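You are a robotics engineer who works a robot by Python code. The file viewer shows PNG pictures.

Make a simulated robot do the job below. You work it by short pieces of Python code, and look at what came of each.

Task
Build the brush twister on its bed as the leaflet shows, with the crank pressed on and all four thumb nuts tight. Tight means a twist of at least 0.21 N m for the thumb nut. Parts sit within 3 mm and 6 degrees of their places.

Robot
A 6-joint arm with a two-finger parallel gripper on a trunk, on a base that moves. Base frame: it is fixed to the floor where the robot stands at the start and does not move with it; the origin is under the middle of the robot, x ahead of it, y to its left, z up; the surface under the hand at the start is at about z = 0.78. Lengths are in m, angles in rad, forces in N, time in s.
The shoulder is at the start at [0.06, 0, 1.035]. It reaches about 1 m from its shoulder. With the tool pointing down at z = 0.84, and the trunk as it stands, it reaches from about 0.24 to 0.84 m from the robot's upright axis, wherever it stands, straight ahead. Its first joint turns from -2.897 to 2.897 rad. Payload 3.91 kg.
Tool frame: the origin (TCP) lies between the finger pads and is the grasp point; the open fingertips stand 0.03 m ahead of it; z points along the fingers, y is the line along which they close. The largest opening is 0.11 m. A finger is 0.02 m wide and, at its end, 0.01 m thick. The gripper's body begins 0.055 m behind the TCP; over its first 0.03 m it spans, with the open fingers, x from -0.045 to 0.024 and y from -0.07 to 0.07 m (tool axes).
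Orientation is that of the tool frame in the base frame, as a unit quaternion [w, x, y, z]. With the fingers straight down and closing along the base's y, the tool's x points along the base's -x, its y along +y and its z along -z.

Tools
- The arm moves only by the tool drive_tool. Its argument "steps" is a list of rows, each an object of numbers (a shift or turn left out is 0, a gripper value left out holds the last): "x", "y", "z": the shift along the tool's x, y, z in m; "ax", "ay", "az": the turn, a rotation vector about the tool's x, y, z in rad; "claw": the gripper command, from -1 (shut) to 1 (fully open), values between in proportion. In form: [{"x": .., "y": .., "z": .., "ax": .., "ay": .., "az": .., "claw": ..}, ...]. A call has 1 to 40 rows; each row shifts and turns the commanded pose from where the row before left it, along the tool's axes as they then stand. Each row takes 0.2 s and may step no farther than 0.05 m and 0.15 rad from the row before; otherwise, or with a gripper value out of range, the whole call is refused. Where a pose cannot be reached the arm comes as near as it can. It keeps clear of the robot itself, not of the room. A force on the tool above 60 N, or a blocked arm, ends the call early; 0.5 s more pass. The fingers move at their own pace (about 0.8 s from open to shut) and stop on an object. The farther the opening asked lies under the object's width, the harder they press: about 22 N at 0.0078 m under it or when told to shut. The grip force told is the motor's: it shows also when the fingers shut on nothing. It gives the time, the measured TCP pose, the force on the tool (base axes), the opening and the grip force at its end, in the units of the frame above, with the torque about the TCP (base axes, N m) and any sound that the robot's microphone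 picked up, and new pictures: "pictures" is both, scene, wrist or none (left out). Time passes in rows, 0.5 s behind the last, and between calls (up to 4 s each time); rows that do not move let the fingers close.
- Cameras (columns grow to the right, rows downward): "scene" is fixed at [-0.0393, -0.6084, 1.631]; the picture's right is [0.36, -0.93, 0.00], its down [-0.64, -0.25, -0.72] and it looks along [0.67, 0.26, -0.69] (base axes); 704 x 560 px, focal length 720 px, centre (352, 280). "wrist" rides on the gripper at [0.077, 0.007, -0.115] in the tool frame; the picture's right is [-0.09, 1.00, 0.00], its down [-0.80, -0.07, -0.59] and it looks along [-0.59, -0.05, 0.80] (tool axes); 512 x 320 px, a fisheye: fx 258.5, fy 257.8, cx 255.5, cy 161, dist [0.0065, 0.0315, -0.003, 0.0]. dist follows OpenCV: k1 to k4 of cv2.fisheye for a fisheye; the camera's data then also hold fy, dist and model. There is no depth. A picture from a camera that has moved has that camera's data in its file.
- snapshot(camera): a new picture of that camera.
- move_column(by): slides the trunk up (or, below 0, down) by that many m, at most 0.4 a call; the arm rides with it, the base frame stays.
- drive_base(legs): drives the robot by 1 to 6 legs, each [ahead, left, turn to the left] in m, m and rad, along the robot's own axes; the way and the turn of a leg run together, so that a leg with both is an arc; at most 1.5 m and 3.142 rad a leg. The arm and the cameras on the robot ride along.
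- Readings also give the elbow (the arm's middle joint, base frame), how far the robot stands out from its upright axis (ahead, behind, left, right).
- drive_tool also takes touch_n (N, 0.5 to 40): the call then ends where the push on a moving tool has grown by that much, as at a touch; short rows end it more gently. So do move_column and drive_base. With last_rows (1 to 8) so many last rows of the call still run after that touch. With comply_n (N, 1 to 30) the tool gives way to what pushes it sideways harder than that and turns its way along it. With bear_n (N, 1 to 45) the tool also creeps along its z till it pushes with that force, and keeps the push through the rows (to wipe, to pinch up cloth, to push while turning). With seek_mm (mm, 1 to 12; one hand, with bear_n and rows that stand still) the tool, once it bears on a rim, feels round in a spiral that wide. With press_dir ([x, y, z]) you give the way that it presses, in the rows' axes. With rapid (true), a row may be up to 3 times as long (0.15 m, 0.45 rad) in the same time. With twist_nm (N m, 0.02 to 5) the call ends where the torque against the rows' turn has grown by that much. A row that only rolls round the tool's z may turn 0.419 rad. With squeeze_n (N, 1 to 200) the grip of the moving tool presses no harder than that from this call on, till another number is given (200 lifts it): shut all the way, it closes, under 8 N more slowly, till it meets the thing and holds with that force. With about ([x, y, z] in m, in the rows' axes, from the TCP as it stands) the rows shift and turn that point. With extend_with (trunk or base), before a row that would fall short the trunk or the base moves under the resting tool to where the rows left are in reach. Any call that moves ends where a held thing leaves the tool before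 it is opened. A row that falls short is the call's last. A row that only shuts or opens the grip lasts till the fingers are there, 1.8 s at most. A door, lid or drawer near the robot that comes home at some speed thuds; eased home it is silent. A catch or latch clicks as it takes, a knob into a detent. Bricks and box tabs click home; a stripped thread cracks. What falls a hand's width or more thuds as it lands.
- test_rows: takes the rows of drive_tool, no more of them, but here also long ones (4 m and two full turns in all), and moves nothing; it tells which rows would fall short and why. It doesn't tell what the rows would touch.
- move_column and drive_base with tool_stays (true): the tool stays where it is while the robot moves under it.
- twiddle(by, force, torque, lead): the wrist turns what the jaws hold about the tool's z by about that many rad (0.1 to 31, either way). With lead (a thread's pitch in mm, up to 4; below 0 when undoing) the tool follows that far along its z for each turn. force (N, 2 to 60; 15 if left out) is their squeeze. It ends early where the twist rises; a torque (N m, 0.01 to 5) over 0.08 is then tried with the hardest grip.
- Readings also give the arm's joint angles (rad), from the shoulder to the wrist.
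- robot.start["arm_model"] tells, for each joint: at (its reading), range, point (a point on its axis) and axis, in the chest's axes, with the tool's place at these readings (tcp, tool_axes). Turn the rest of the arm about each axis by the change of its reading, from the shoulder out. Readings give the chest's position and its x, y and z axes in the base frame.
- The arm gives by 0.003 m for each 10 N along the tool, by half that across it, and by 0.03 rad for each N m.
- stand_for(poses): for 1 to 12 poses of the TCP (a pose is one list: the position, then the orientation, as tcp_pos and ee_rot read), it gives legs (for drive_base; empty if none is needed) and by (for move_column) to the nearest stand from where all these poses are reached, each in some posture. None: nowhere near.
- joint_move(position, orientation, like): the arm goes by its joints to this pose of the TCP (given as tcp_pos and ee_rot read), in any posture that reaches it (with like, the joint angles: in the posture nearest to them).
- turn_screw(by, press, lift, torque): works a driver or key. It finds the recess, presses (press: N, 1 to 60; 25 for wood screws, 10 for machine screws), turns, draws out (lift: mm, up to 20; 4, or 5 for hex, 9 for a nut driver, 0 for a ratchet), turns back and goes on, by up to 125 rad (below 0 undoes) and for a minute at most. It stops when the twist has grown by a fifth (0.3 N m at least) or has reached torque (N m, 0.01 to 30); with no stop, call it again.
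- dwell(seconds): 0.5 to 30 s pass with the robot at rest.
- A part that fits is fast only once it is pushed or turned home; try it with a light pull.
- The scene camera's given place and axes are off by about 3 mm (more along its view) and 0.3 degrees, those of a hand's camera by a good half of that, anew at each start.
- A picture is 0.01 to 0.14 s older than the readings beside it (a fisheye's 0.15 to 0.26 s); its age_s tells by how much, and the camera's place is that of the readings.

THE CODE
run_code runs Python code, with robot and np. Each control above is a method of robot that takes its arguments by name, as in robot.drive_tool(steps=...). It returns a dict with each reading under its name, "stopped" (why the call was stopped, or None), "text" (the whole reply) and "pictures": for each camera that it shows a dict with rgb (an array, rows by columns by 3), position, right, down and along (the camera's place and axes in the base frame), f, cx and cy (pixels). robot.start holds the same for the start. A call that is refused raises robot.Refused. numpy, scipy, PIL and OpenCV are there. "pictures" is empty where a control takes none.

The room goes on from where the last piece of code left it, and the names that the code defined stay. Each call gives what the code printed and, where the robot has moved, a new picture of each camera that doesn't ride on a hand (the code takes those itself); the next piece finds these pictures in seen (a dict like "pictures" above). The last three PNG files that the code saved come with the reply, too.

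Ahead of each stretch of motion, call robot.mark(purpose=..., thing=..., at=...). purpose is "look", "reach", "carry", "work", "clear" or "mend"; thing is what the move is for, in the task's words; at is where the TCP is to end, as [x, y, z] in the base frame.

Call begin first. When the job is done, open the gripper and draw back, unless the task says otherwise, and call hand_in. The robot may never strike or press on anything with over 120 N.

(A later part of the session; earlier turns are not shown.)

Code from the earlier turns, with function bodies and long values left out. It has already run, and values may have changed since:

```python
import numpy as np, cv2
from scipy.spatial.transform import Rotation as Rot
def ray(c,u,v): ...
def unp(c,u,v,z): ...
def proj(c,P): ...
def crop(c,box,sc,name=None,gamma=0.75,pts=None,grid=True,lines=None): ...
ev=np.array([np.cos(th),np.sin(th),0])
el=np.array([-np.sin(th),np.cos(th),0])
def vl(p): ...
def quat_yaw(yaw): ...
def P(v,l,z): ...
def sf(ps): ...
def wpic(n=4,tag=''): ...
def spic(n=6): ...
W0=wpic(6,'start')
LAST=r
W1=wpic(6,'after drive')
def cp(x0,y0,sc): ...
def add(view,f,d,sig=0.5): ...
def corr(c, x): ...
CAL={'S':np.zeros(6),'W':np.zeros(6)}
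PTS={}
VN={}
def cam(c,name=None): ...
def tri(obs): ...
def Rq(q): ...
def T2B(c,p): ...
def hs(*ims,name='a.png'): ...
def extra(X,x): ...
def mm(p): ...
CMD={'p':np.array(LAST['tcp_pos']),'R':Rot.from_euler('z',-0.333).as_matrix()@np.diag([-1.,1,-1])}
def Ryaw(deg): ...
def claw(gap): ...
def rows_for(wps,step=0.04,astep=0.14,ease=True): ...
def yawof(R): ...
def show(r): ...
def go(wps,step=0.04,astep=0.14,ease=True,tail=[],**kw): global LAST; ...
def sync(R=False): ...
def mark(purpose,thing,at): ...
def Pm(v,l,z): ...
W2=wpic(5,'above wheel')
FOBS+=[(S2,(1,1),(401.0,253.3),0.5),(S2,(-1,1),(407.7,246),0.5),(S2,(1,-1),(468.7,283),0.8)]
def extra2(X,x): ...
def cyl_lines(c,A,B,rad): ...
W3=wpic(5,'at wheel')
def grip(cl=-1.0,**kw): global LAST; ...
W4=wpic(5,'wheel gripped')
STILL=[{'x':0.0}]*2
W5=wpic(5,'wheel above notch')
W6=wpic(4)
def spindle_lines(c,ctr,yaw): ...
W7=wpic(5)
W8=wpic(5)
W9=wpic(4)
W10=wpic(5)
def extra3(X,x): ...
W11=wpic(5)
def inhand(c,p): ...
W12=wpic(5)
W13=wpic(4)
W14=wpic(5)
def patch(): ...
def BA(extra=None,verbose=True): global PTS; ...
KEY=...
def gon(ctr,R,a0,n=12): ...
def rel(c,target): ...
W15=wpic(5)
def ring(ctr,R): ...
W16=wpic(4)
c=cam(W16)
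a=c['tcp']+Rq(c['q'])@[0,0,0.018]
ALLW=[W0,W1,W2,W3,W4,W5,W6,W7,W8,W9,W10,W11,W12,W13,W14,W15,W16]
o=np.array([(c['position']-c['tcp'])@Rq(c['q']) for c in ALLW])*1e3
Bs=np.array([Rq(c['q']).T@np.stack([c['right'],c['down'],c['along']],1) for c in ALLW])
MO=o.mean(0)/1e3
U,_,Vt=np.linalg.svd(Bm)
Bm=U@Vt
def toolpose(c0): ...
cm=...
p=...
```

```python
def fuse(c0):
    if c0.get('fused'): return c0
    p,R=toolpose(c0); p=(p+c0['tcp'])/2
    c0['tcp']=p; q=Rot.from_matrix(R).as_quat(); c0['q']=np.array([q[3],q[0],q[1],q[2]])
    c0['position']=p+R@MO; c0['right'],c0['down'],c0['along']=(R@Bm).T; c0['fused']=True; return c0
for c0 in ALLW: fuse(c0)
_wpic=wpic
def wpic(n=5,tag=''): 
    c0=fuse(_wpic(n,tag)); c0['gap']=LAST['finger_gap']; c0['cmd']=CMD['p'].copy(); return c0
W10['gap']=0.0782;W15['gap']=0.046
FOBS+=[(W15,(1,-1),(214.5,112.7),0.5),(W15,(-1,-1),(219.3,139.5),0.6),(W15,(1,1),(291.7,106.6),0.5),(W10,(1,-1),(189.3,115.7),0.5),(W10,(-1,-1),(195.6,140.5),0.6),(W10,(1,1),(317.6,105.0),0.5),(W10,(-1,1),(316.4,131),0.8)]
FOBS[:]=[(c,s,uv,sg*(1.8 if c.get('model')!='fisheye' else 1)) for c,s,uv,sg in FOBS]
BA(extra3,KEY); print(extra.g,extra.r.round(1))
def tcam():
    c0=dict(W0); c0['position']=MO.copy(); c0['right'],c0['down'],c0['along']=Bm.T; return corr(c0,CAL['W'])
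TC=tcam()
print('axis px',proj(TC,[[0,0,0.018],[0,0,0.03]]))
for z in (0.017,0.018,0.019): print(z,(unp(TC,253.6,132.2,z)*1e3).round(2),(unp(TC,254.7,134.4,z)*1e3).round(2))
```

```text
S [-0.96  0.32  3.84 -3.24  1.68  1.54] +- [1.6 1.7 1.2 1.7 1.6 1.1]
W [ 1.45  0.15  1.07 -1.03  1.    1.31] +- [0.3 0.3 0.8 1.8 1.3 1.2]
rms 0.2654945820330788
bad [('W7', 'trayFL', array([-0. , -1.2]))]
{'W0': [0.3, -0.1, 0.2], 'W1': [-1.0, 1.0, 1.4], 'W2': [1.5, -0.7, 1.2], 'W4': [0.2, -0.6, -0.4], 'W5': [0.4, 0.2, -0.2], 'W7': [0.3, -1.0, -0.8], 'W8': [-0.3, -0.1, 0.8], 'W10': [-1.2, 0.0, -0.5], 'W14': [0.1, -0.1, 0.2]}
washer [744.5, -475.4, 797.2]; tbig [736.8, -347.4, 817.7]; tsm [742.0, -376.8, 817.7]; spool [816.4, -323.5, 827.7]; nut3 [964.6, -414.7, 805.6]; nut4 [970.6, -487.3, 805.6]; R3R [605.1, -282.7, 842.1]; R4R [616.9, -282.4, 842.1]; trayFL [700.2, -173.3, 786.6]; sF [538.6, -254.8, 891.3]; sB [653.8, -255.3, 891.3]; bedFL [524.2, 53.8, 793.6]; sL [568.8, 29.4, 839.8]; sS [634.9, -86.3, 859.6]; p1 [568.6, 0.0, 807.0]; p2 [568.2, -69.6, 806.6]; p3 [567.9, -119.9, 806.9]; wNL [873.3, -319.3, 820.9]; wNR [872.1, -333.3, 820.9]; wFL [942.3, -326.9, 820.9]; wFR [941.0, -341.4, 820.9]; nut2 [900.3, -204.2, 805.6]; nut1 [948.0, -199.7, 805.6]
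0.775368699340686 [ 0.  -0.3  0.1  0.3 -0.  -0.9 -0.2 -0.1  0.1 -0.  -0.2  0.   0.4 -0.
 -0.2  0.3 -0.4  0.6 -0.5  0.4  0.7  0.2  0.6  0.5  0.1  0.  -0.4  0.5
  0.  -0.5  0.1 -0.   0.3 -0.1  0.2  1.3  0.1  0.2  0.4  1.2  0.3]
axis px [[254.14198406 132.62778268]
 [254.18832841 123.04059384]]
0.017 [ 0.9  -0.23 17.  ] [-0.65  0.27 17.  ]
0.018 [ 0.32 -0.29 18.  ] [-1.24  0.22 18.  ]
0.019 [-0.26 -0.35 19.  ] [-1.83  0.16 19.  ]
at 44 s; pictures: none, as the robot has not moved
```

```python
mark('carry','thumb nut',Pm(653.8,-255.3,922))
CMD['p']=CMD['p']+Pm(0.2,-0.4,1.5)
r=go([(CMD['p']+[0,0,0.025],None,None),(Pm(935,-400,900),None,None),(Pm(850,-356,955),None,None),(Pm(720,-289,980),None,None),(Pm(653.8,-255.3,972),None,None)],step=0.048,tail=STILL)
W17=wpic(5); c=cam(W17)
crop(c,(200,60,310,165),11,'a.png',pts=[PTS['sB']],lines=[ring(PTS['sB'],0.003)])
```

```text
t 47.2 stop: None | tcp [ 652.9 -255.5  970.5] cmd [ 653.8 -255.3  972. ] yaw -7.15 tilt [0. 0.] F [-0.2  0.6 -0.8] T [-0.04  0.01  0.  ] gap 0.0284 gf 22.2
   > mean force: [0.16, 0.3, -1.28]
   > joints allow a turn about the tool's z of: [2.618, -3.316]
at 47 s; pictures: scene, a.png
```

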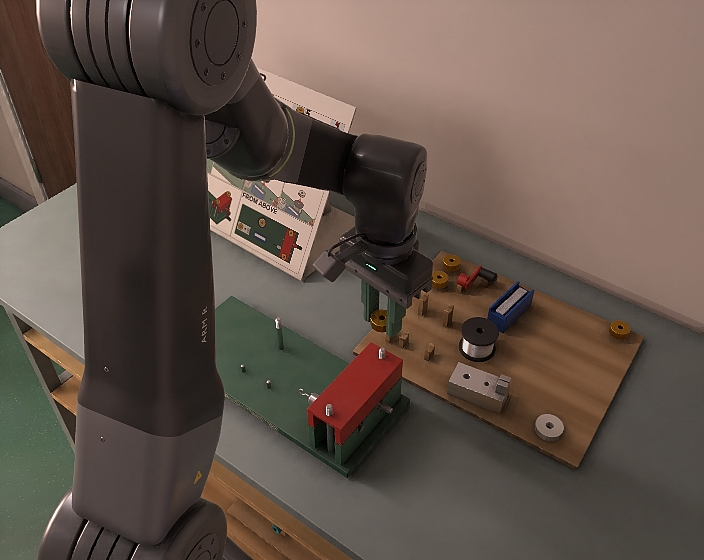

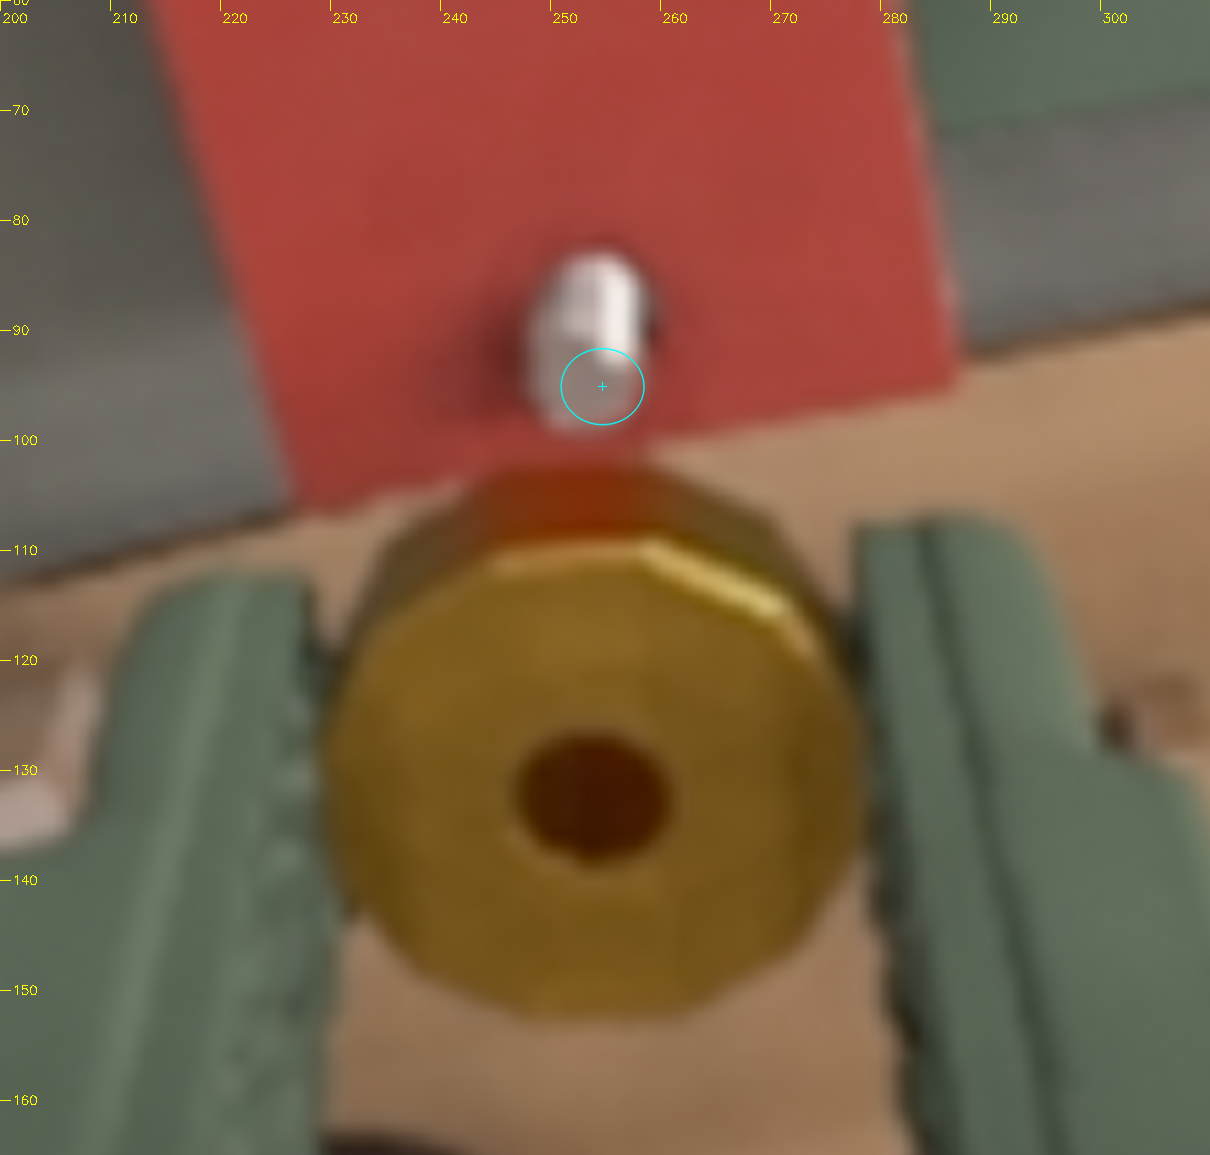

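```python
def nut_on(c,uv_stud,zs,uv_nut,zn=0.018):
    st=unp(c,*uv_stud,zs); nt=T2B(c,unp(TC,*uv_nut,zn)); d=st-nt; print('stud',mm(st),'nut',mm(nt),'tcp',mm(c['tcp'])); d[2]=0; return d
d=nut_on(c,(253.2,95.4),0.8913,(253.7,132.4)); print(mm(d))
p=CMD['p']+d; dz=CMD['p'][2]-c['tcp'][2]
def atz(p,z): q=p.copy(); q[2]=z; return q
r=go([(atz(p,0.955),None,None),(atz(p,0.934+dz),None,None)],step=0.02,ease=False)
r=go([(atz(p,0.912+dz),None,None)],step=0.003,touch_n=4)
W18=wpic(4); S18=spic()
hs(crop(cam(W18),(200,60,310,165),7),crop(cam(S18),(345,295,425,385),9))
```

```text
stud [ 653.7 -256.5  891.3] nut [ 652.6 -255.5  953.1] tcp [ 652.8 -255.2  971.1]
[ 1.2 -1.   0. ]
t 48.3 stop: None | tcp [ 654.4 -255.4  934.4] cmd [ 655.  -256.3  934.9] yaw -7.15 tilt [-0.12  0.11] F [ 0.1  0.1 -0.2] T [ 0.01 -0.02  0.  ] gap 0.0284 gf 21.7
   > joints allow a turn about the tool's z of: [2.618, -3.316]
t 50.3 stop: stopped in row 8: the force on the tool changed by as much as was asked; the commanded pose now lies on the row's line, as far along as the tool got | tcp [ 655.3 -256.5  918.6] cmd [ 655.  -256.3  912.9] yaw -7.15 tilt [0. 0.] F [ 2.  -1.5 -1.9] T [-0.04 -0.   -0.02] gap 0.0284 gf 22.7
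   > joints allow a turn about the tool's z of: [2.618, -3.316]
   > stopped in row 8: the force on the tool changed by as much as was asked; the commanded pose now lies on the row's line, as far along as the tool got
at 50 s; pictures: scene, a.png
```

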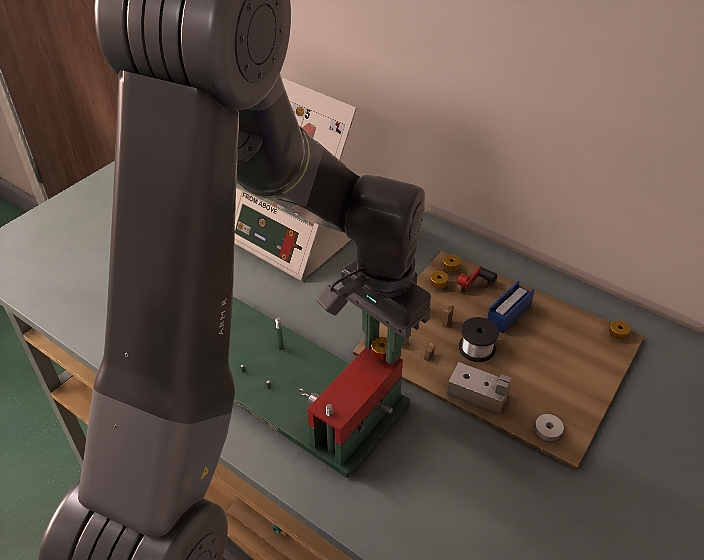

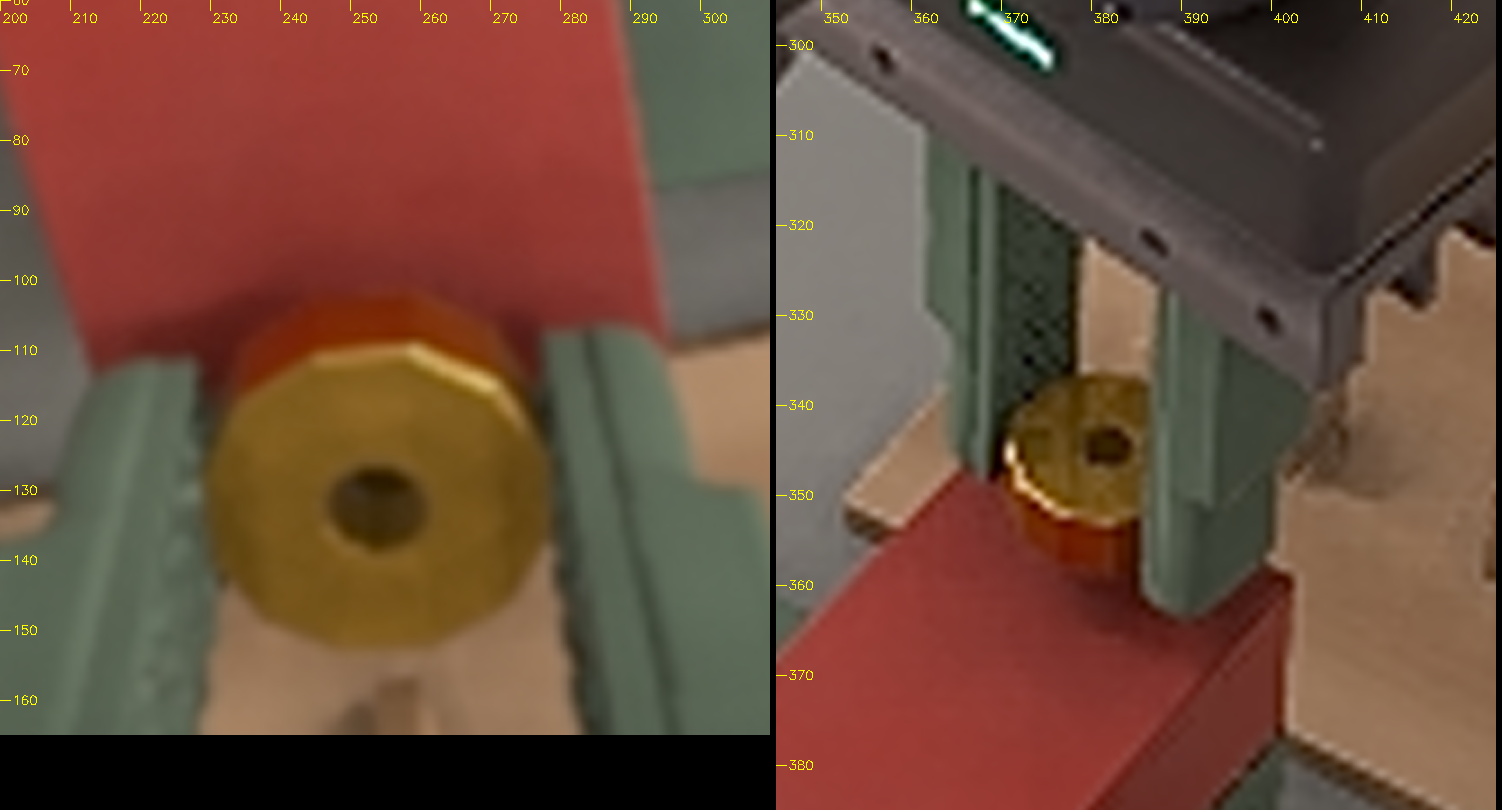

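```python
CMD['p']=Pm(655.2,-256.4,918.4)
mark('work','thumb nut',Pm(655,-256.4,914.5))
r=robot.twiddle(by=31,force=15,torque=0.28,lead=1.25); LAST=r; show(r); print(r['joint angles'])
W19=wpic(4); S19=spic()
hs(crop(cam(W19),(190,60,320,175),7),crop(cam(S19),(345,295,425,385),9))
```

```text
t 109.9 stop: None | tcp [ 653.3 -256.6  915.4] cmd [ 655.2 -256.4  918.4] yaw -137.82 tilt [-0.32  0.35] F [ 0.4 -0.4 -0.3] T [ 0.03 -0.02 -0.01] gap 0.0447 gf 0.0
   > mean force: [-0.1, 0.26, -0.59]
   > fingers rolled: 17.977
   > strokes: 7
[-0.283, 0.595, 0.0, 1.794, 0.01, 0.754, 2.609]
at 110 s; pictures: scene, a.png
```

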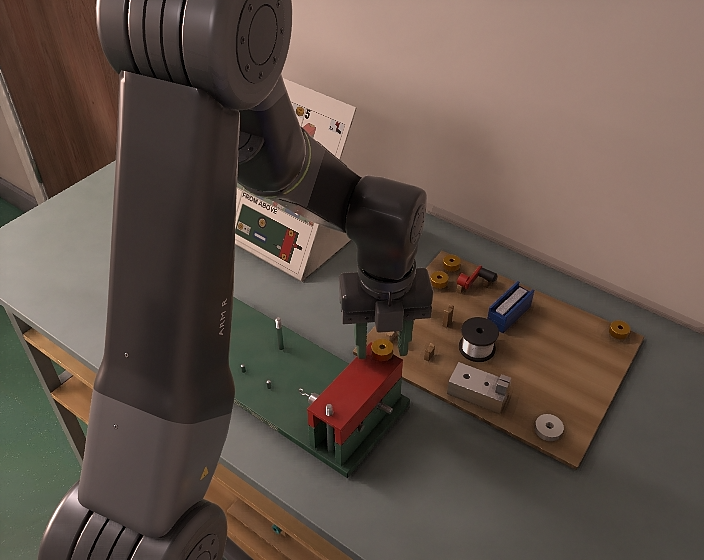

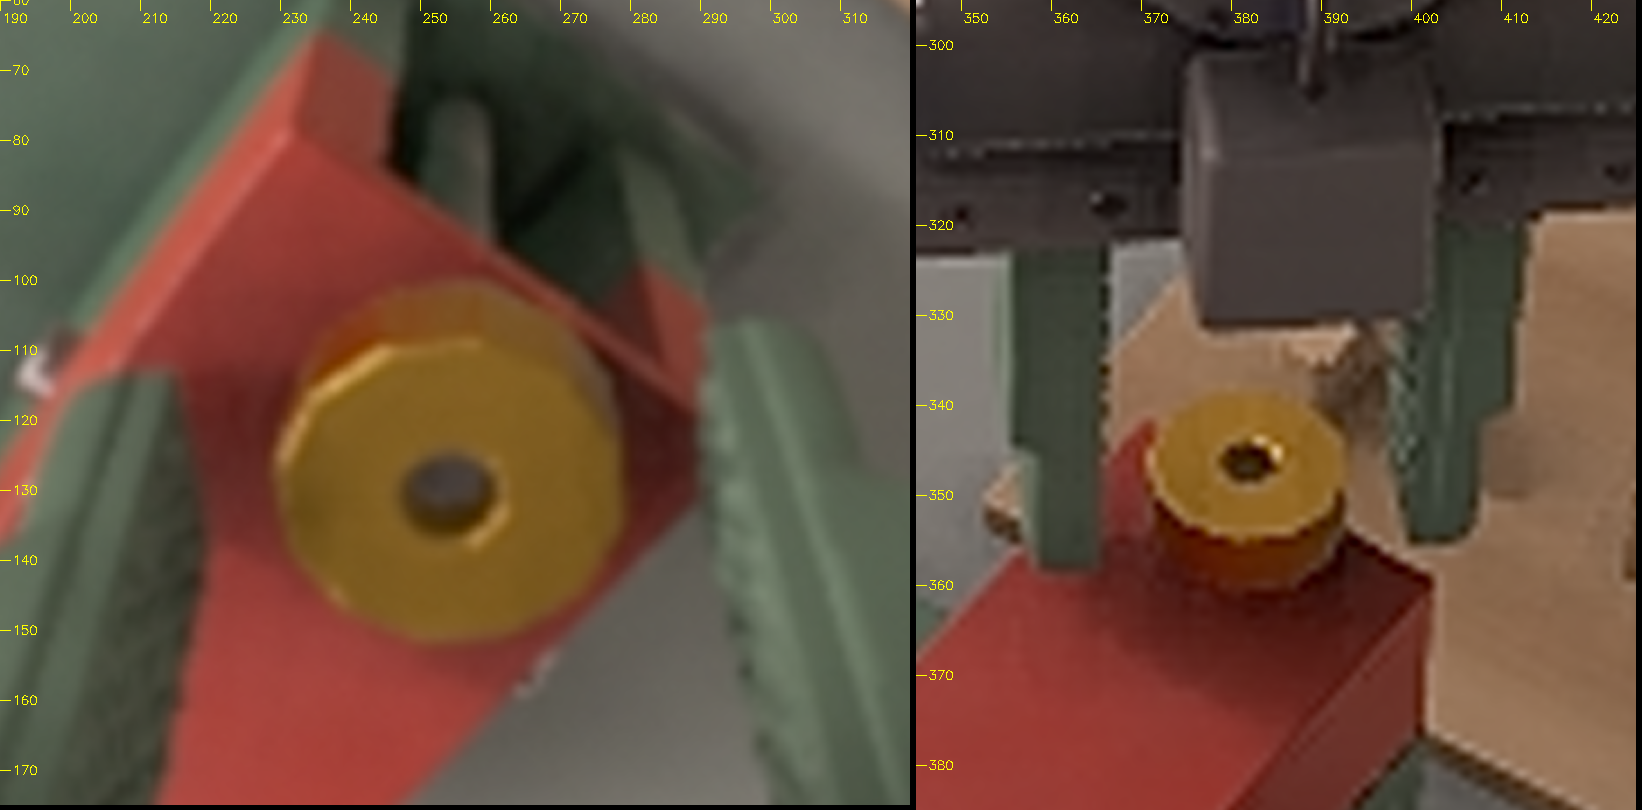

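```python
print(r['text'])
r=robot.twiddle(by=12,force=15,torque=0.28,lead=1.25); LAST=r; print(r['text']); show(r)
W19=wpic(4); S19=spic()
hs(crop(cam(W19),(190,60,320,175),7),crop(cam(S19),(345,295,425,385),9))
```

```text
t: 109.9
tcp_pos: [0.5646, -0.4169, 0.9154]
ee_rot: [-0.004, 0.972, 0.235, -0.001]
force: [0.3, -0.5, -0.3]
mean force: [-0.1, 0.26, -0.59]
wrist_torque: [0.02, -0.03, -0.01]
finger_gap: 0.0447
gripper_force: 0.0
joint angles: [-0.283, 0.595, 0.0, 1.794, 0.01, 0.754, 2.609]
elbow: [0.3601, -0.3408, 1.4181]
trunk travel left (down, up): [-0.45, 0.09]
robot x, y, heading: [0.108, -0.3146, -0.333]
stands out: [0.556, 0.28, 0.28, 0.28]
chest position: [0.1036, -0.3147, 1.0347]
chest axes: [[0.9452, -0.3264, -0.0009], [0.3264, 0.9452, -0.0003], [0.001, 0.0, 1.0]]
fingers rolled: 17.977
strokes: 7
t: 163.1
tcp_pos: [0.565, -0.4162, 0.916]
ee_rot: [-0.007, 0.687, 0.727, 0.006]
force: [-0.5, 0.0, -0.5]
mean force: [0.15, 0.44, -0.19]
wrist_torque: [0.0, 0.0, 0.01]
finger_gap: 0.0445
gripper_force: 0.0
joint angles: [-0.276, 0.597, 0.0, 1.789, 0.028, 0.759, 1.438]
elbow: [0.3616, -0.3482, 1.4177]
trunk travel left (down, up): [-0.45, 0.09]
robot x, y, heading: [0.108, -0.3146, -0.333]
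stands out: [0.533, 0.28, 0.28, 0.28]
chest position: [0.1036, -0.3147, 1.0347]
chest axes: [[0.9452, -0.3264, -0.001], [0.3264, 0.9452, -0.0003], [0.001, 0.0, 1.0]]
fingers rolled: 11.31
strokes: 6
stopped: the twist at the wrist rose to the torque asked for
t 163.1 stop: the twist at the wrist rose to the torque asked for | tcp [ 653.5 -255.8  916. ] cmd [ 655.2 -256.4  918.4] yaw -71.76 tilt [-0.38  0.99] F [-0.5 -0.1 -0.5] T [0.   0.   0.01] gap 0.0445 gf 0.0
   > mean force: [0.15, 0.44, -0.19]
   > fingers rolled: 11.31
   > strokes: 6
   > stopped: the twist at the wrist rose to the torque asked for
at 163 s; pictures: scene, a.png
```

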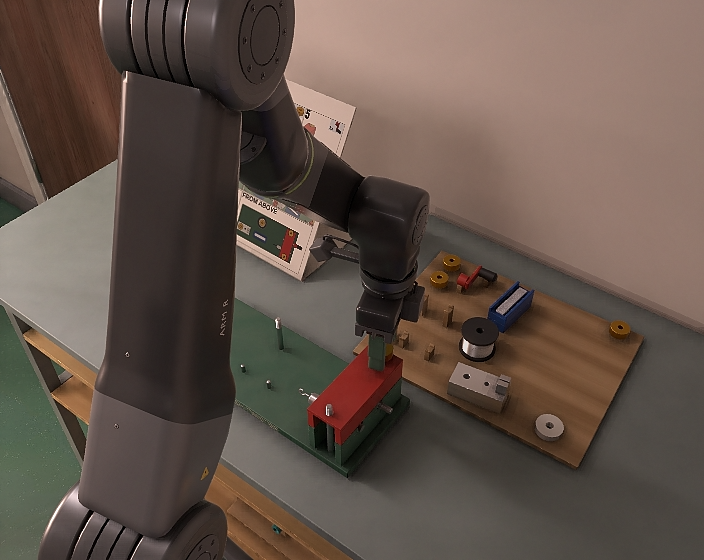

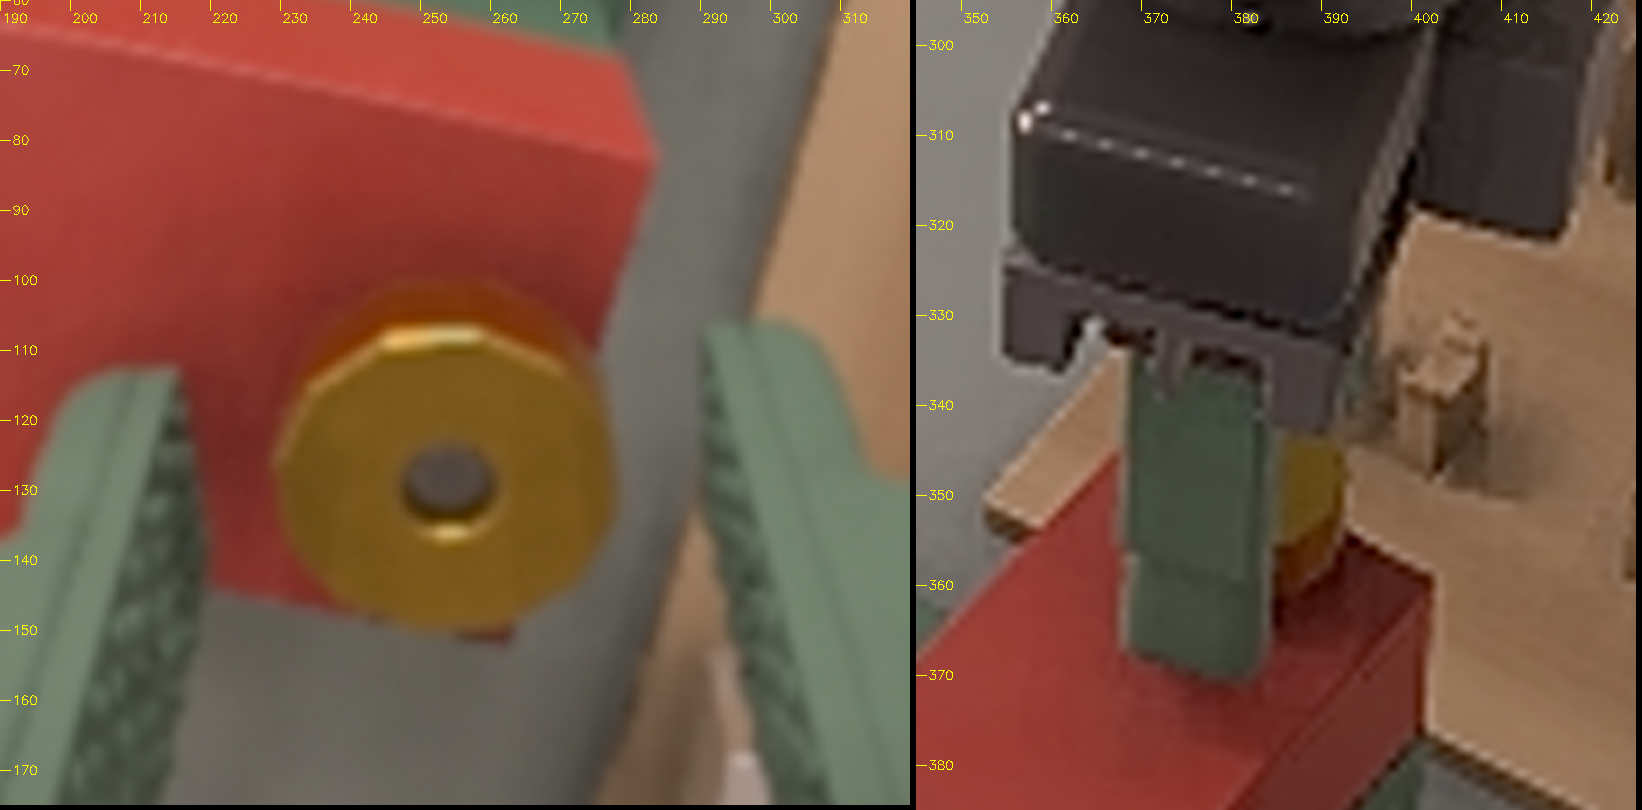

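```python
def resync(c):
    CMD['p']=c['tcp'].copy(); CMD['R']=Rq(c['q'])
resync(W19)
c=cam(W14,'W14'); f=cp(110,50,8); n4=PTS['nut4']
for q in [(385,494),(468,504),(536,555),(577,630)]:
    d=unp(c,*f(*q),n4[2])-n4; print(round(np.linalg.norm(d)*1e3,1),round(np.degrees(np.arctan2(d@el,d@ev))%30,1))
```

```text
15.4 1.7
15.3 30.0
14.9 28.4
15.3 24.4
at 163 s; pictures: none, as the robot has not moved
```

```python
p0=CMD['p'].copy()
mark('clear','thumb nut',p0+[0,0,0.025])
mark('reach','thumb nut',Pm(970.6,-487.3,823))
r=go([(p0+[0,0,0.024],None,None),(Pm(700,-290,948),Ryaw(-60),None),(Pm(830,-385,930),Ryaw(-35),None),(Pm(940,-465,890),Ryaw(-19),claw(0.046)),(Pm(970.6,-487.3,850),Ryaw(-16),None)],step=0.048,tail=STILL)
W20=wpic(5); S20=spic(); c=cam(W20)
crop(c,(200,70,310,165),11,'a.png',pts=[n4],lines=[ring(n4,0.015)])
cs=cam(S20); q=atz(PTS['sB'],0.897)
crop(cs,(355,325,415,385),14,'b.png',lines=[ring(q,0.015),ring(q,0.004)])
```

```text
t 166.3 stop: None | tcp [ 970.7 -486.   849.9] cmd [ 970.6 -487.3  850. ] yaw -15.85 tilt [ 0.11 -0.23] F [ 1.1  0.4 -0.2] T [ 0.01 -0.04 -0.02] gap 0.0457 gf 0.1
   > mean force: [0.36, -0.52, 0.11]
   > joints allow a turn about the tool's z of: [2.793, -2.967]
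at 166 s; pictures: scene, a.png, b.png
```

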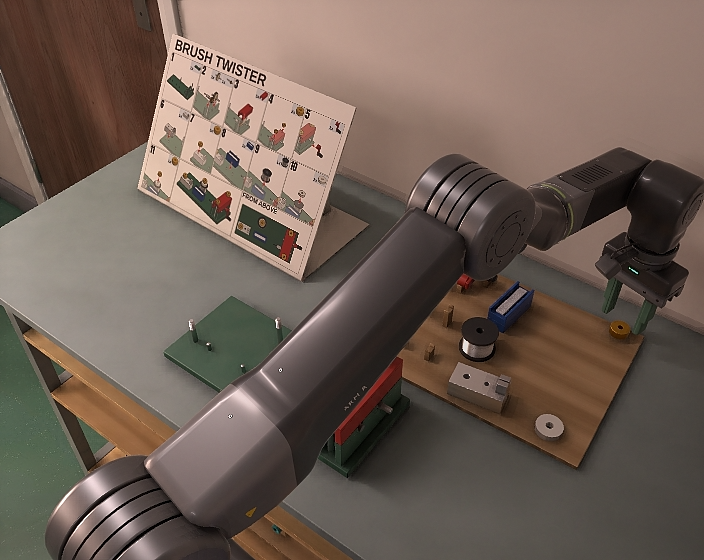

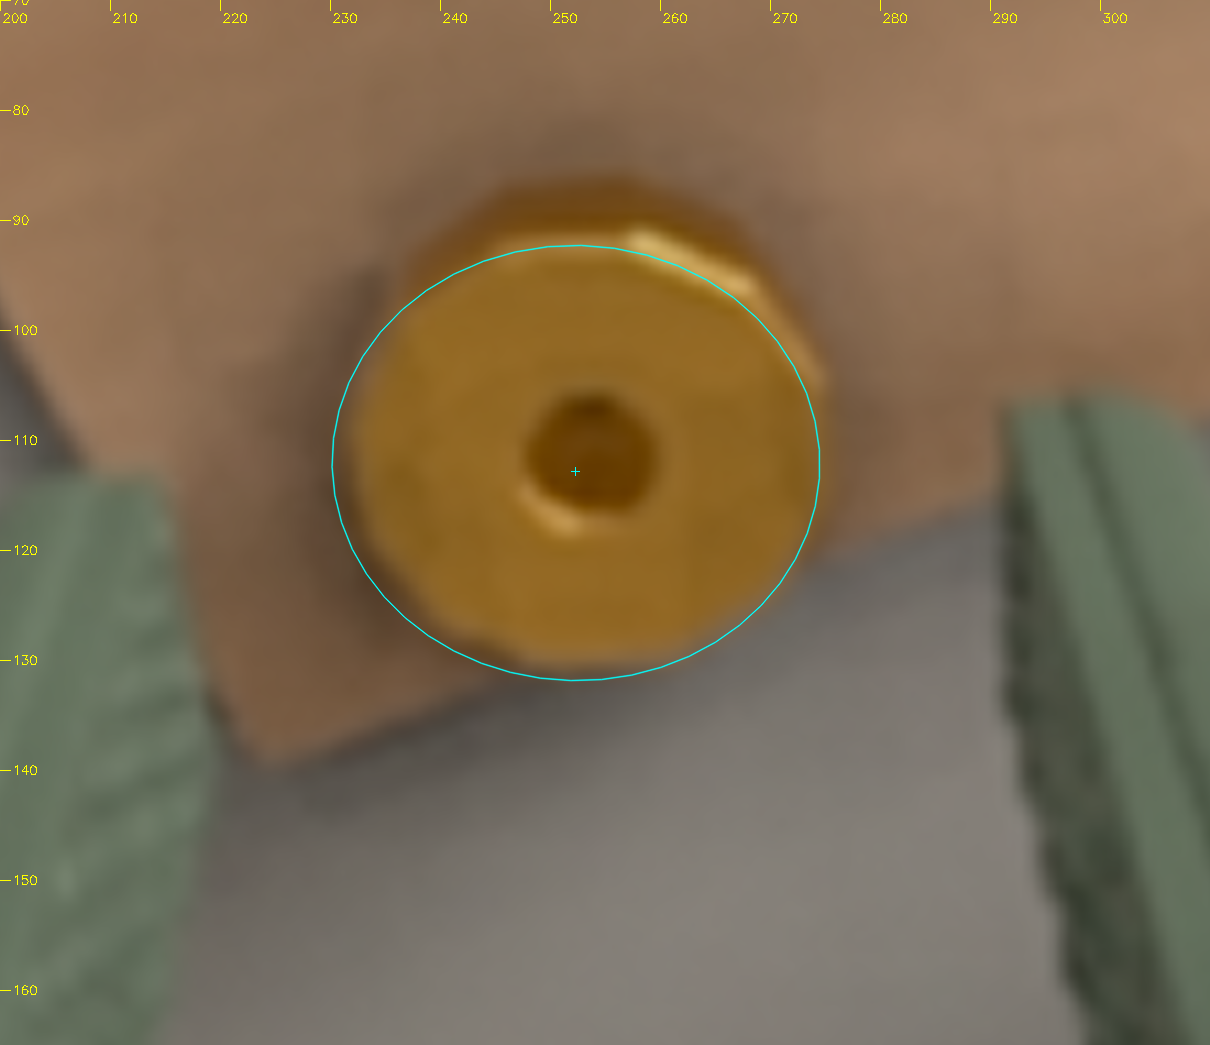

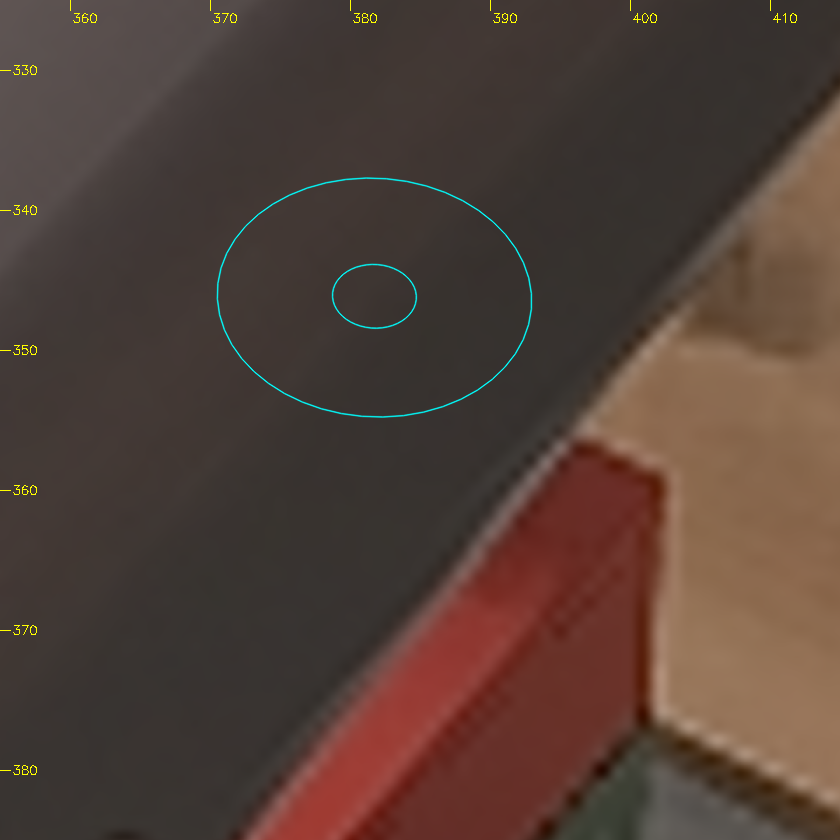

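```python
n=unp(c,253.7,111.5,0.8056); print(mm(n),mm(c['tcp']))
g_=rel(W20,[n[0],n[1],0.8232])
r=go([(g_,None,None)],step=0.02,tail=[{'x':0.0},{'claw':-1.0}])
if 0.027<r['finger_gap']<0.030:
    mark('carry','thumb nut',Pm(538.6,-254.8,921))
    r=go([(g_+[0,0,0.025],None,None),(Pm(935,-468,900),None,None),(Pm(830,-412,955),Ryaw(-12),None),(Pm(620,-299,980),Ryaw(-3),None),(Pm(538.6,-255.3,972),Ryaw(0),None)],step=0.048,tail=STILL)
W21=wpic(5); S21=spic(); c=cam(W21)
crop(c,(200,60,310,165),11,'a.png',pts=[PTS['sF']],lines=[ring(PTS['sF'],0.003)])
cs=cam(S21); q=atz(PTS['sB'],0.896)
crop(cs,(355,325,415,385),14,'b.png',lines=[ring(q,0.015),ring(q,0.004)])
```

```text
[ 970.  -486.1  805.6] [ 970.9 -485.9  850.4]
t 168.0 stop: None | tcp [ 971.1 -486.9  823.7] cmd [ 969.7 -487.5  822.8] yaw -15.85 tilt [-0.   -0.23] F [0.4 0.1 0.9] T [ 0.04 -0.04 -0.02] gap 0.0284 gf 22.4
   > mean force: [0.34, -0.09, 0.31]
   > joints allow a turn about the tool's z of: [2.793, -2.967]
t 171.9 stop: None | tcp [ 538.  -252.8  969.6] cmd [ 538.6 -255.3  972. ] yaw 0.05 tilt [0.23 0.03] F [ 0.  -0.4 -1.2] T [ 0.   -0.01 -0.01] gap 0.0284 gf 22.5
   > mean force: [-0.1, -0.28, -0.71]
   > joints allow a turn about the tool's z of: [2.618, -3.316]
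at 172 s; pictures: scene, a.png, b.png
```

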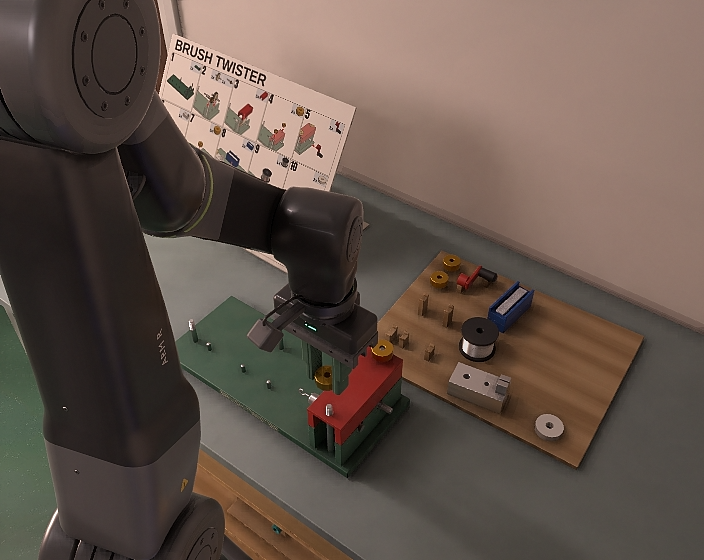

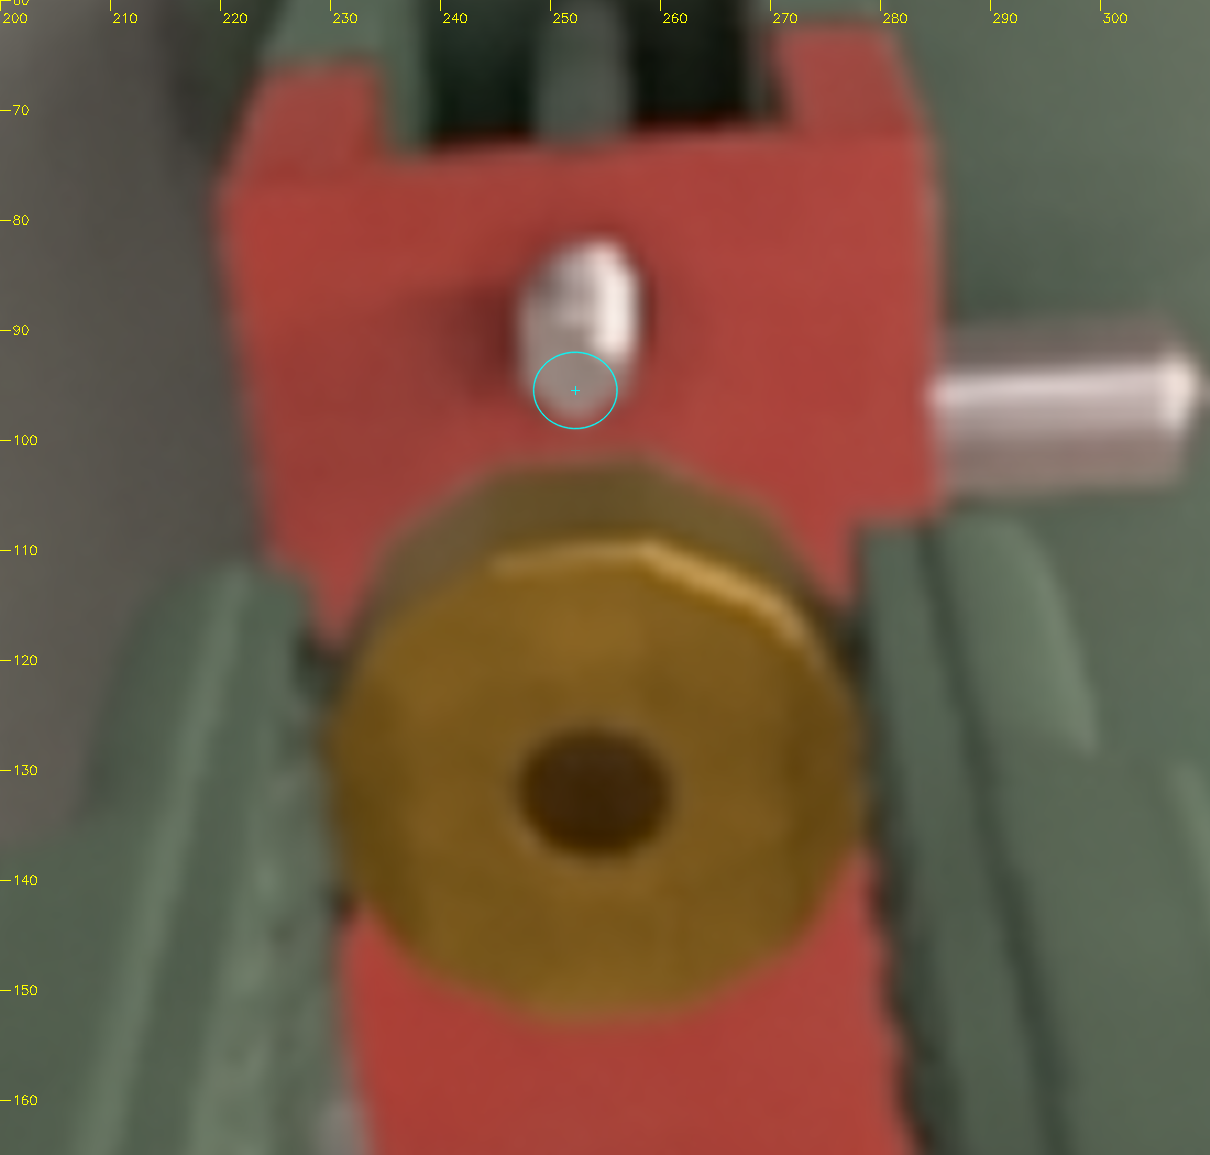

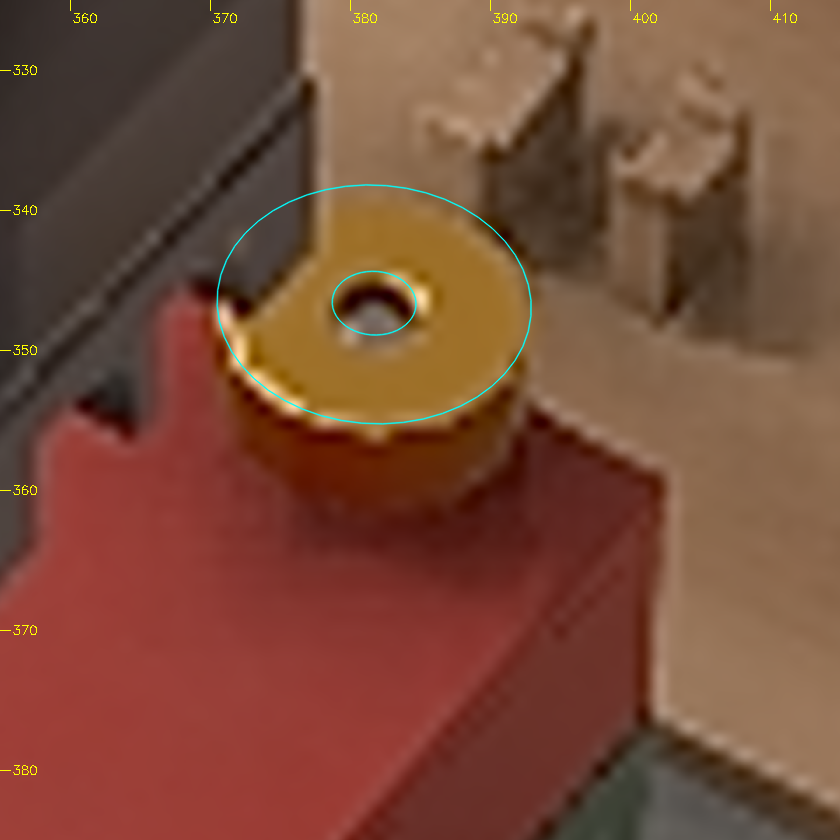

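```python
d=nut_on(c,(252.3,94.7),0.8913,(253.8,132.2)); print(mm(d))
p=CMD['p']+d; dz=CMD['p'][2]-c['tcp'][2]
r=go([(atz(p,0.955),None,None),(atz(p,0.934+dz),None,None)],step=0.02,ease=False)
r=go([(atz(p,0.912+dz),None,None)],step=0.003,touch_n=4)
W22=wpic(4); S22=spic()
hs(crop(cam(W22),(200,60,310,165),7),crop(cam(S22),(290,350,370,440),9))
```

```text
stud [ 538.  -254.7  891.3] nut [ 537.4 -253.4  951.7] tcp [ 537.7 -253.3  969.7]
[ 0.5 -1.3  0. ]
t 172.8 stop: None | tcp [ 539.7 -256.5  934.1] cmd [ 539.1 -256.6  936.3] yaw 0.05 tilt [0.23 0.03] F [-1.2 -0.1 -0.5] T [-0.01 -0.01  0.  ] gap 0.0284 gf 21.7
   > joints allow a turn about the tool's z of: [2.618, -3.316]
t 174.2 stop: stopped in row 5: the force on the tool changed by as much as was asked; the commanded pose now lies on the row's line, as far along as the tool got | tcp [ 539.7 -255.8  926.2] cmd [ 539.1 -256.6  914.3] yaw 0.05 tilt [0.23 0.03] F [-0.2 -0.1 -0.7] T [ 0.01 -0.01  0.  ] gap 0.0284 gf 21.7
   > joints allow a turn about the tool's z of: [2.618, -3.316]
   > stopped in row 5: the force on the tool changed by as much as was asked; the commanded pose now lies on the row's line, as far along as the tool got
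at 174 s; pictures: scene, a.png
```

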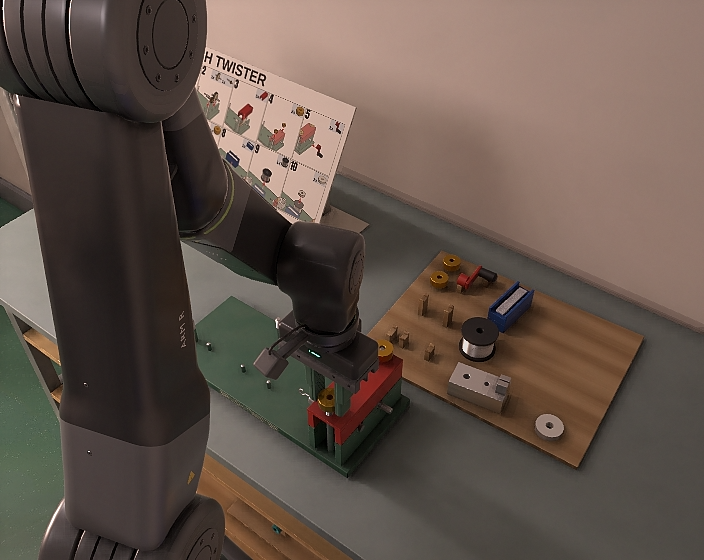

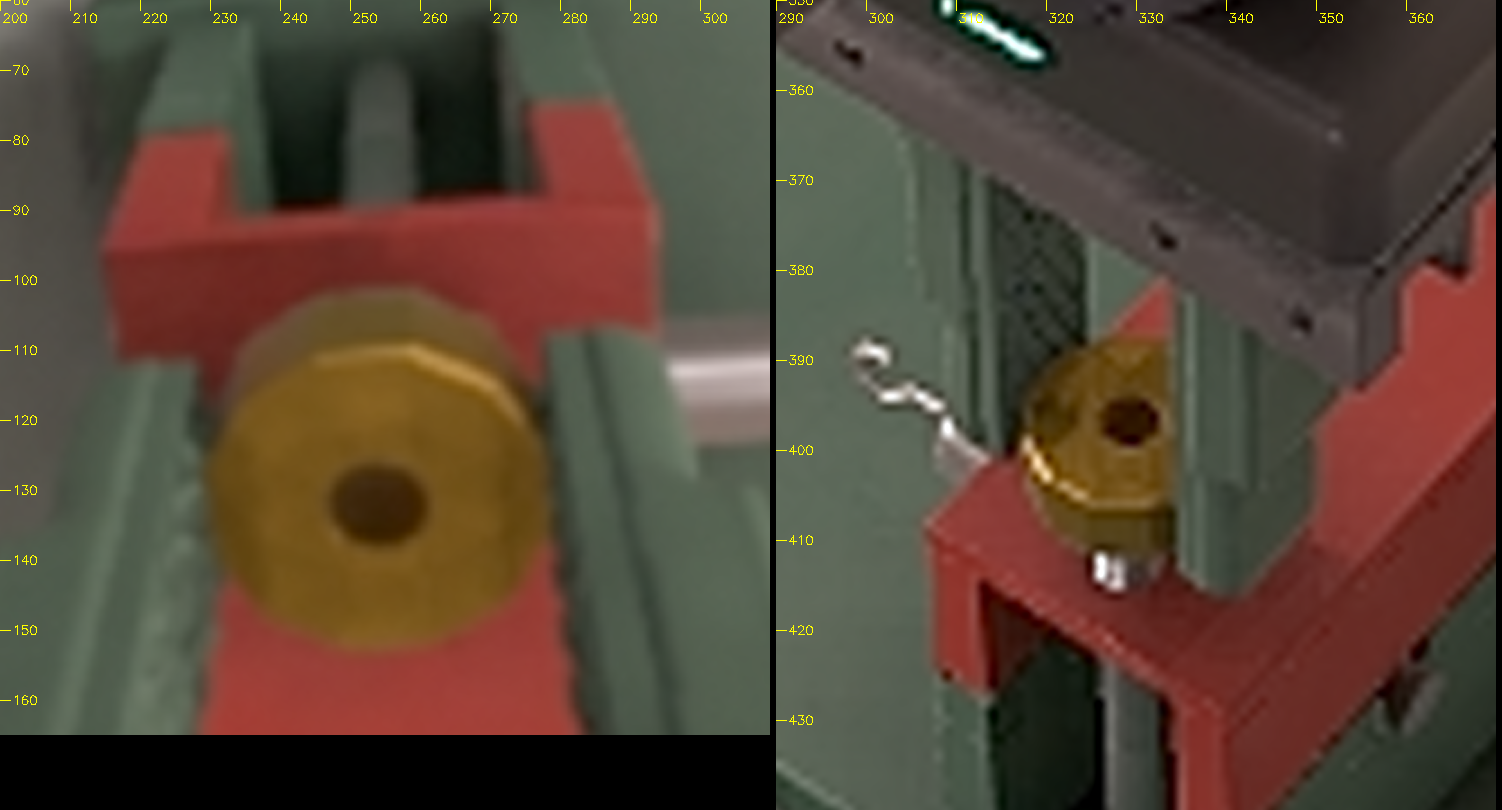

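```python
hs(crop(W21,(210,50,300,110),10,gamma=0.8),crop(W22,(208,55,298,115),10,gamma=0.8))
print(mm(W21['tcp']),mm(W22['tcp']))
```

```text
[ 537.7 -253.3  969.7] [ 539.5 -255.6  926.4]
at 174 s; pictures: a.png
```

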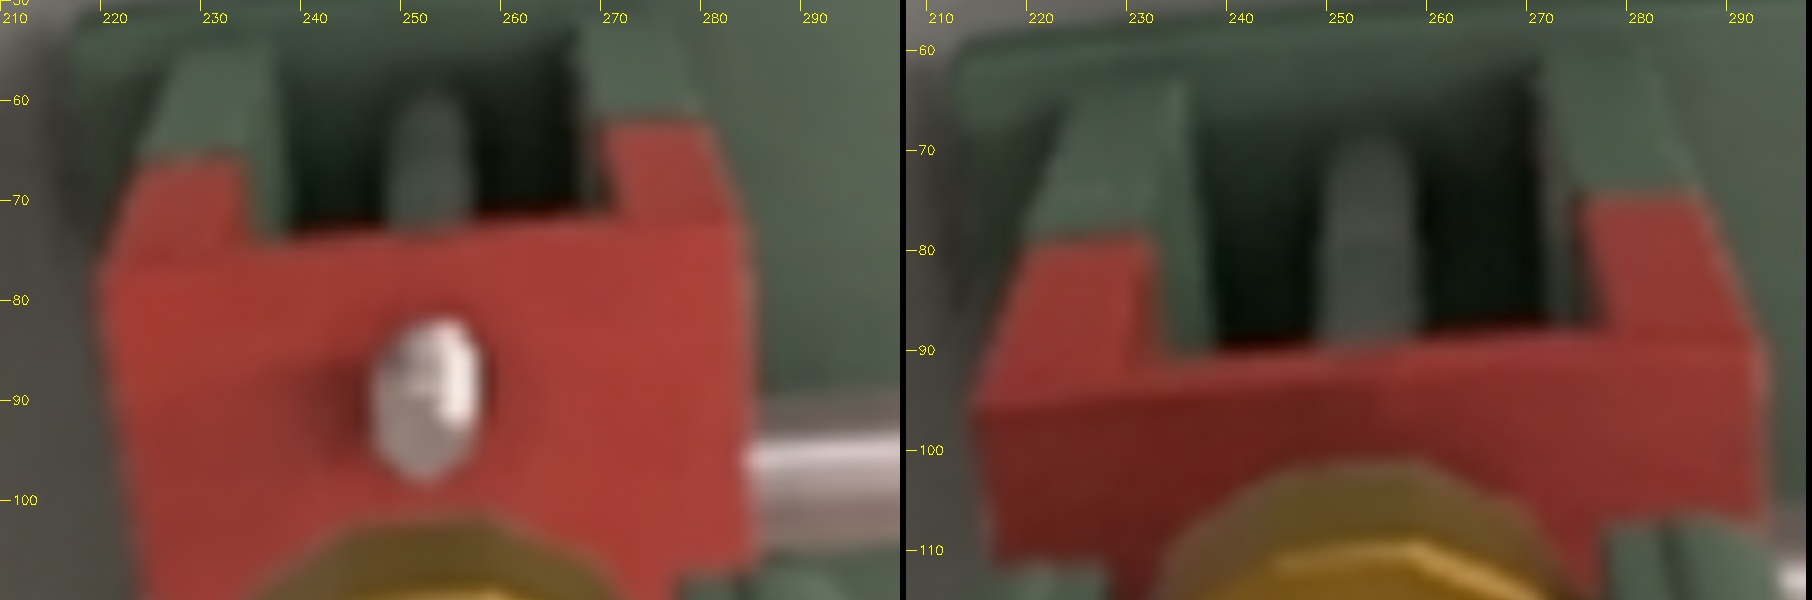

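```python
c1=cam(W21);c2=cam(W22);f1=cp(210,50,10);f2=lambda X,Y:cp(208,55,10)(X-906,Y)
prs=[((139,163),(1028,241),0.842),((243,153),(1150,230),0.842),((599,122),(1579,199),0.842),((708,120),(1705,195),0.842),((97,275),(970,408),0.878),((750,225),(1766,345),0.878)]
D=np.array([unp(c2,*f2(*b),z)-unp(c1,*f1(*a),z) for a,b,z in prs]); print([mm(d) for d in D])
st=unp(c1,252.3,94.7,0.8913)+D.mean(0); nt=T2B(c2,unp(TC,253.9,132.1,0.018)); print('stud',mm(st),'nut',mm(nt))
print('shank',mm(unp(c2,254.3,88,0.838)),mm(unp(c1,252.9,72,0.838)))
cs=cam(S22); print(mm(unp(cs,329.3,396.7,0.9085)))
```

```text
[array([ 0.6, -0.5,  0. ]), array([ 0.7, -0.7,  0. ]), array([ 1.2, -0.4,  0. ]), array([ 1. , -0.7,  0. ]), array([ 0.9, -0.6,  0. ]), array([ 0.6, -0.8,  0. ])]
stud [ 538.8 -255.3  891.3] nut [ 539.2 -255.6  908.4]
shank [ 538.1 -255.3  838. ] [ 535.3 -254.3  838. ]
[ 539.6 -254.9  908.5]
at 174 s; pictures: none, as the robot has not moved
```

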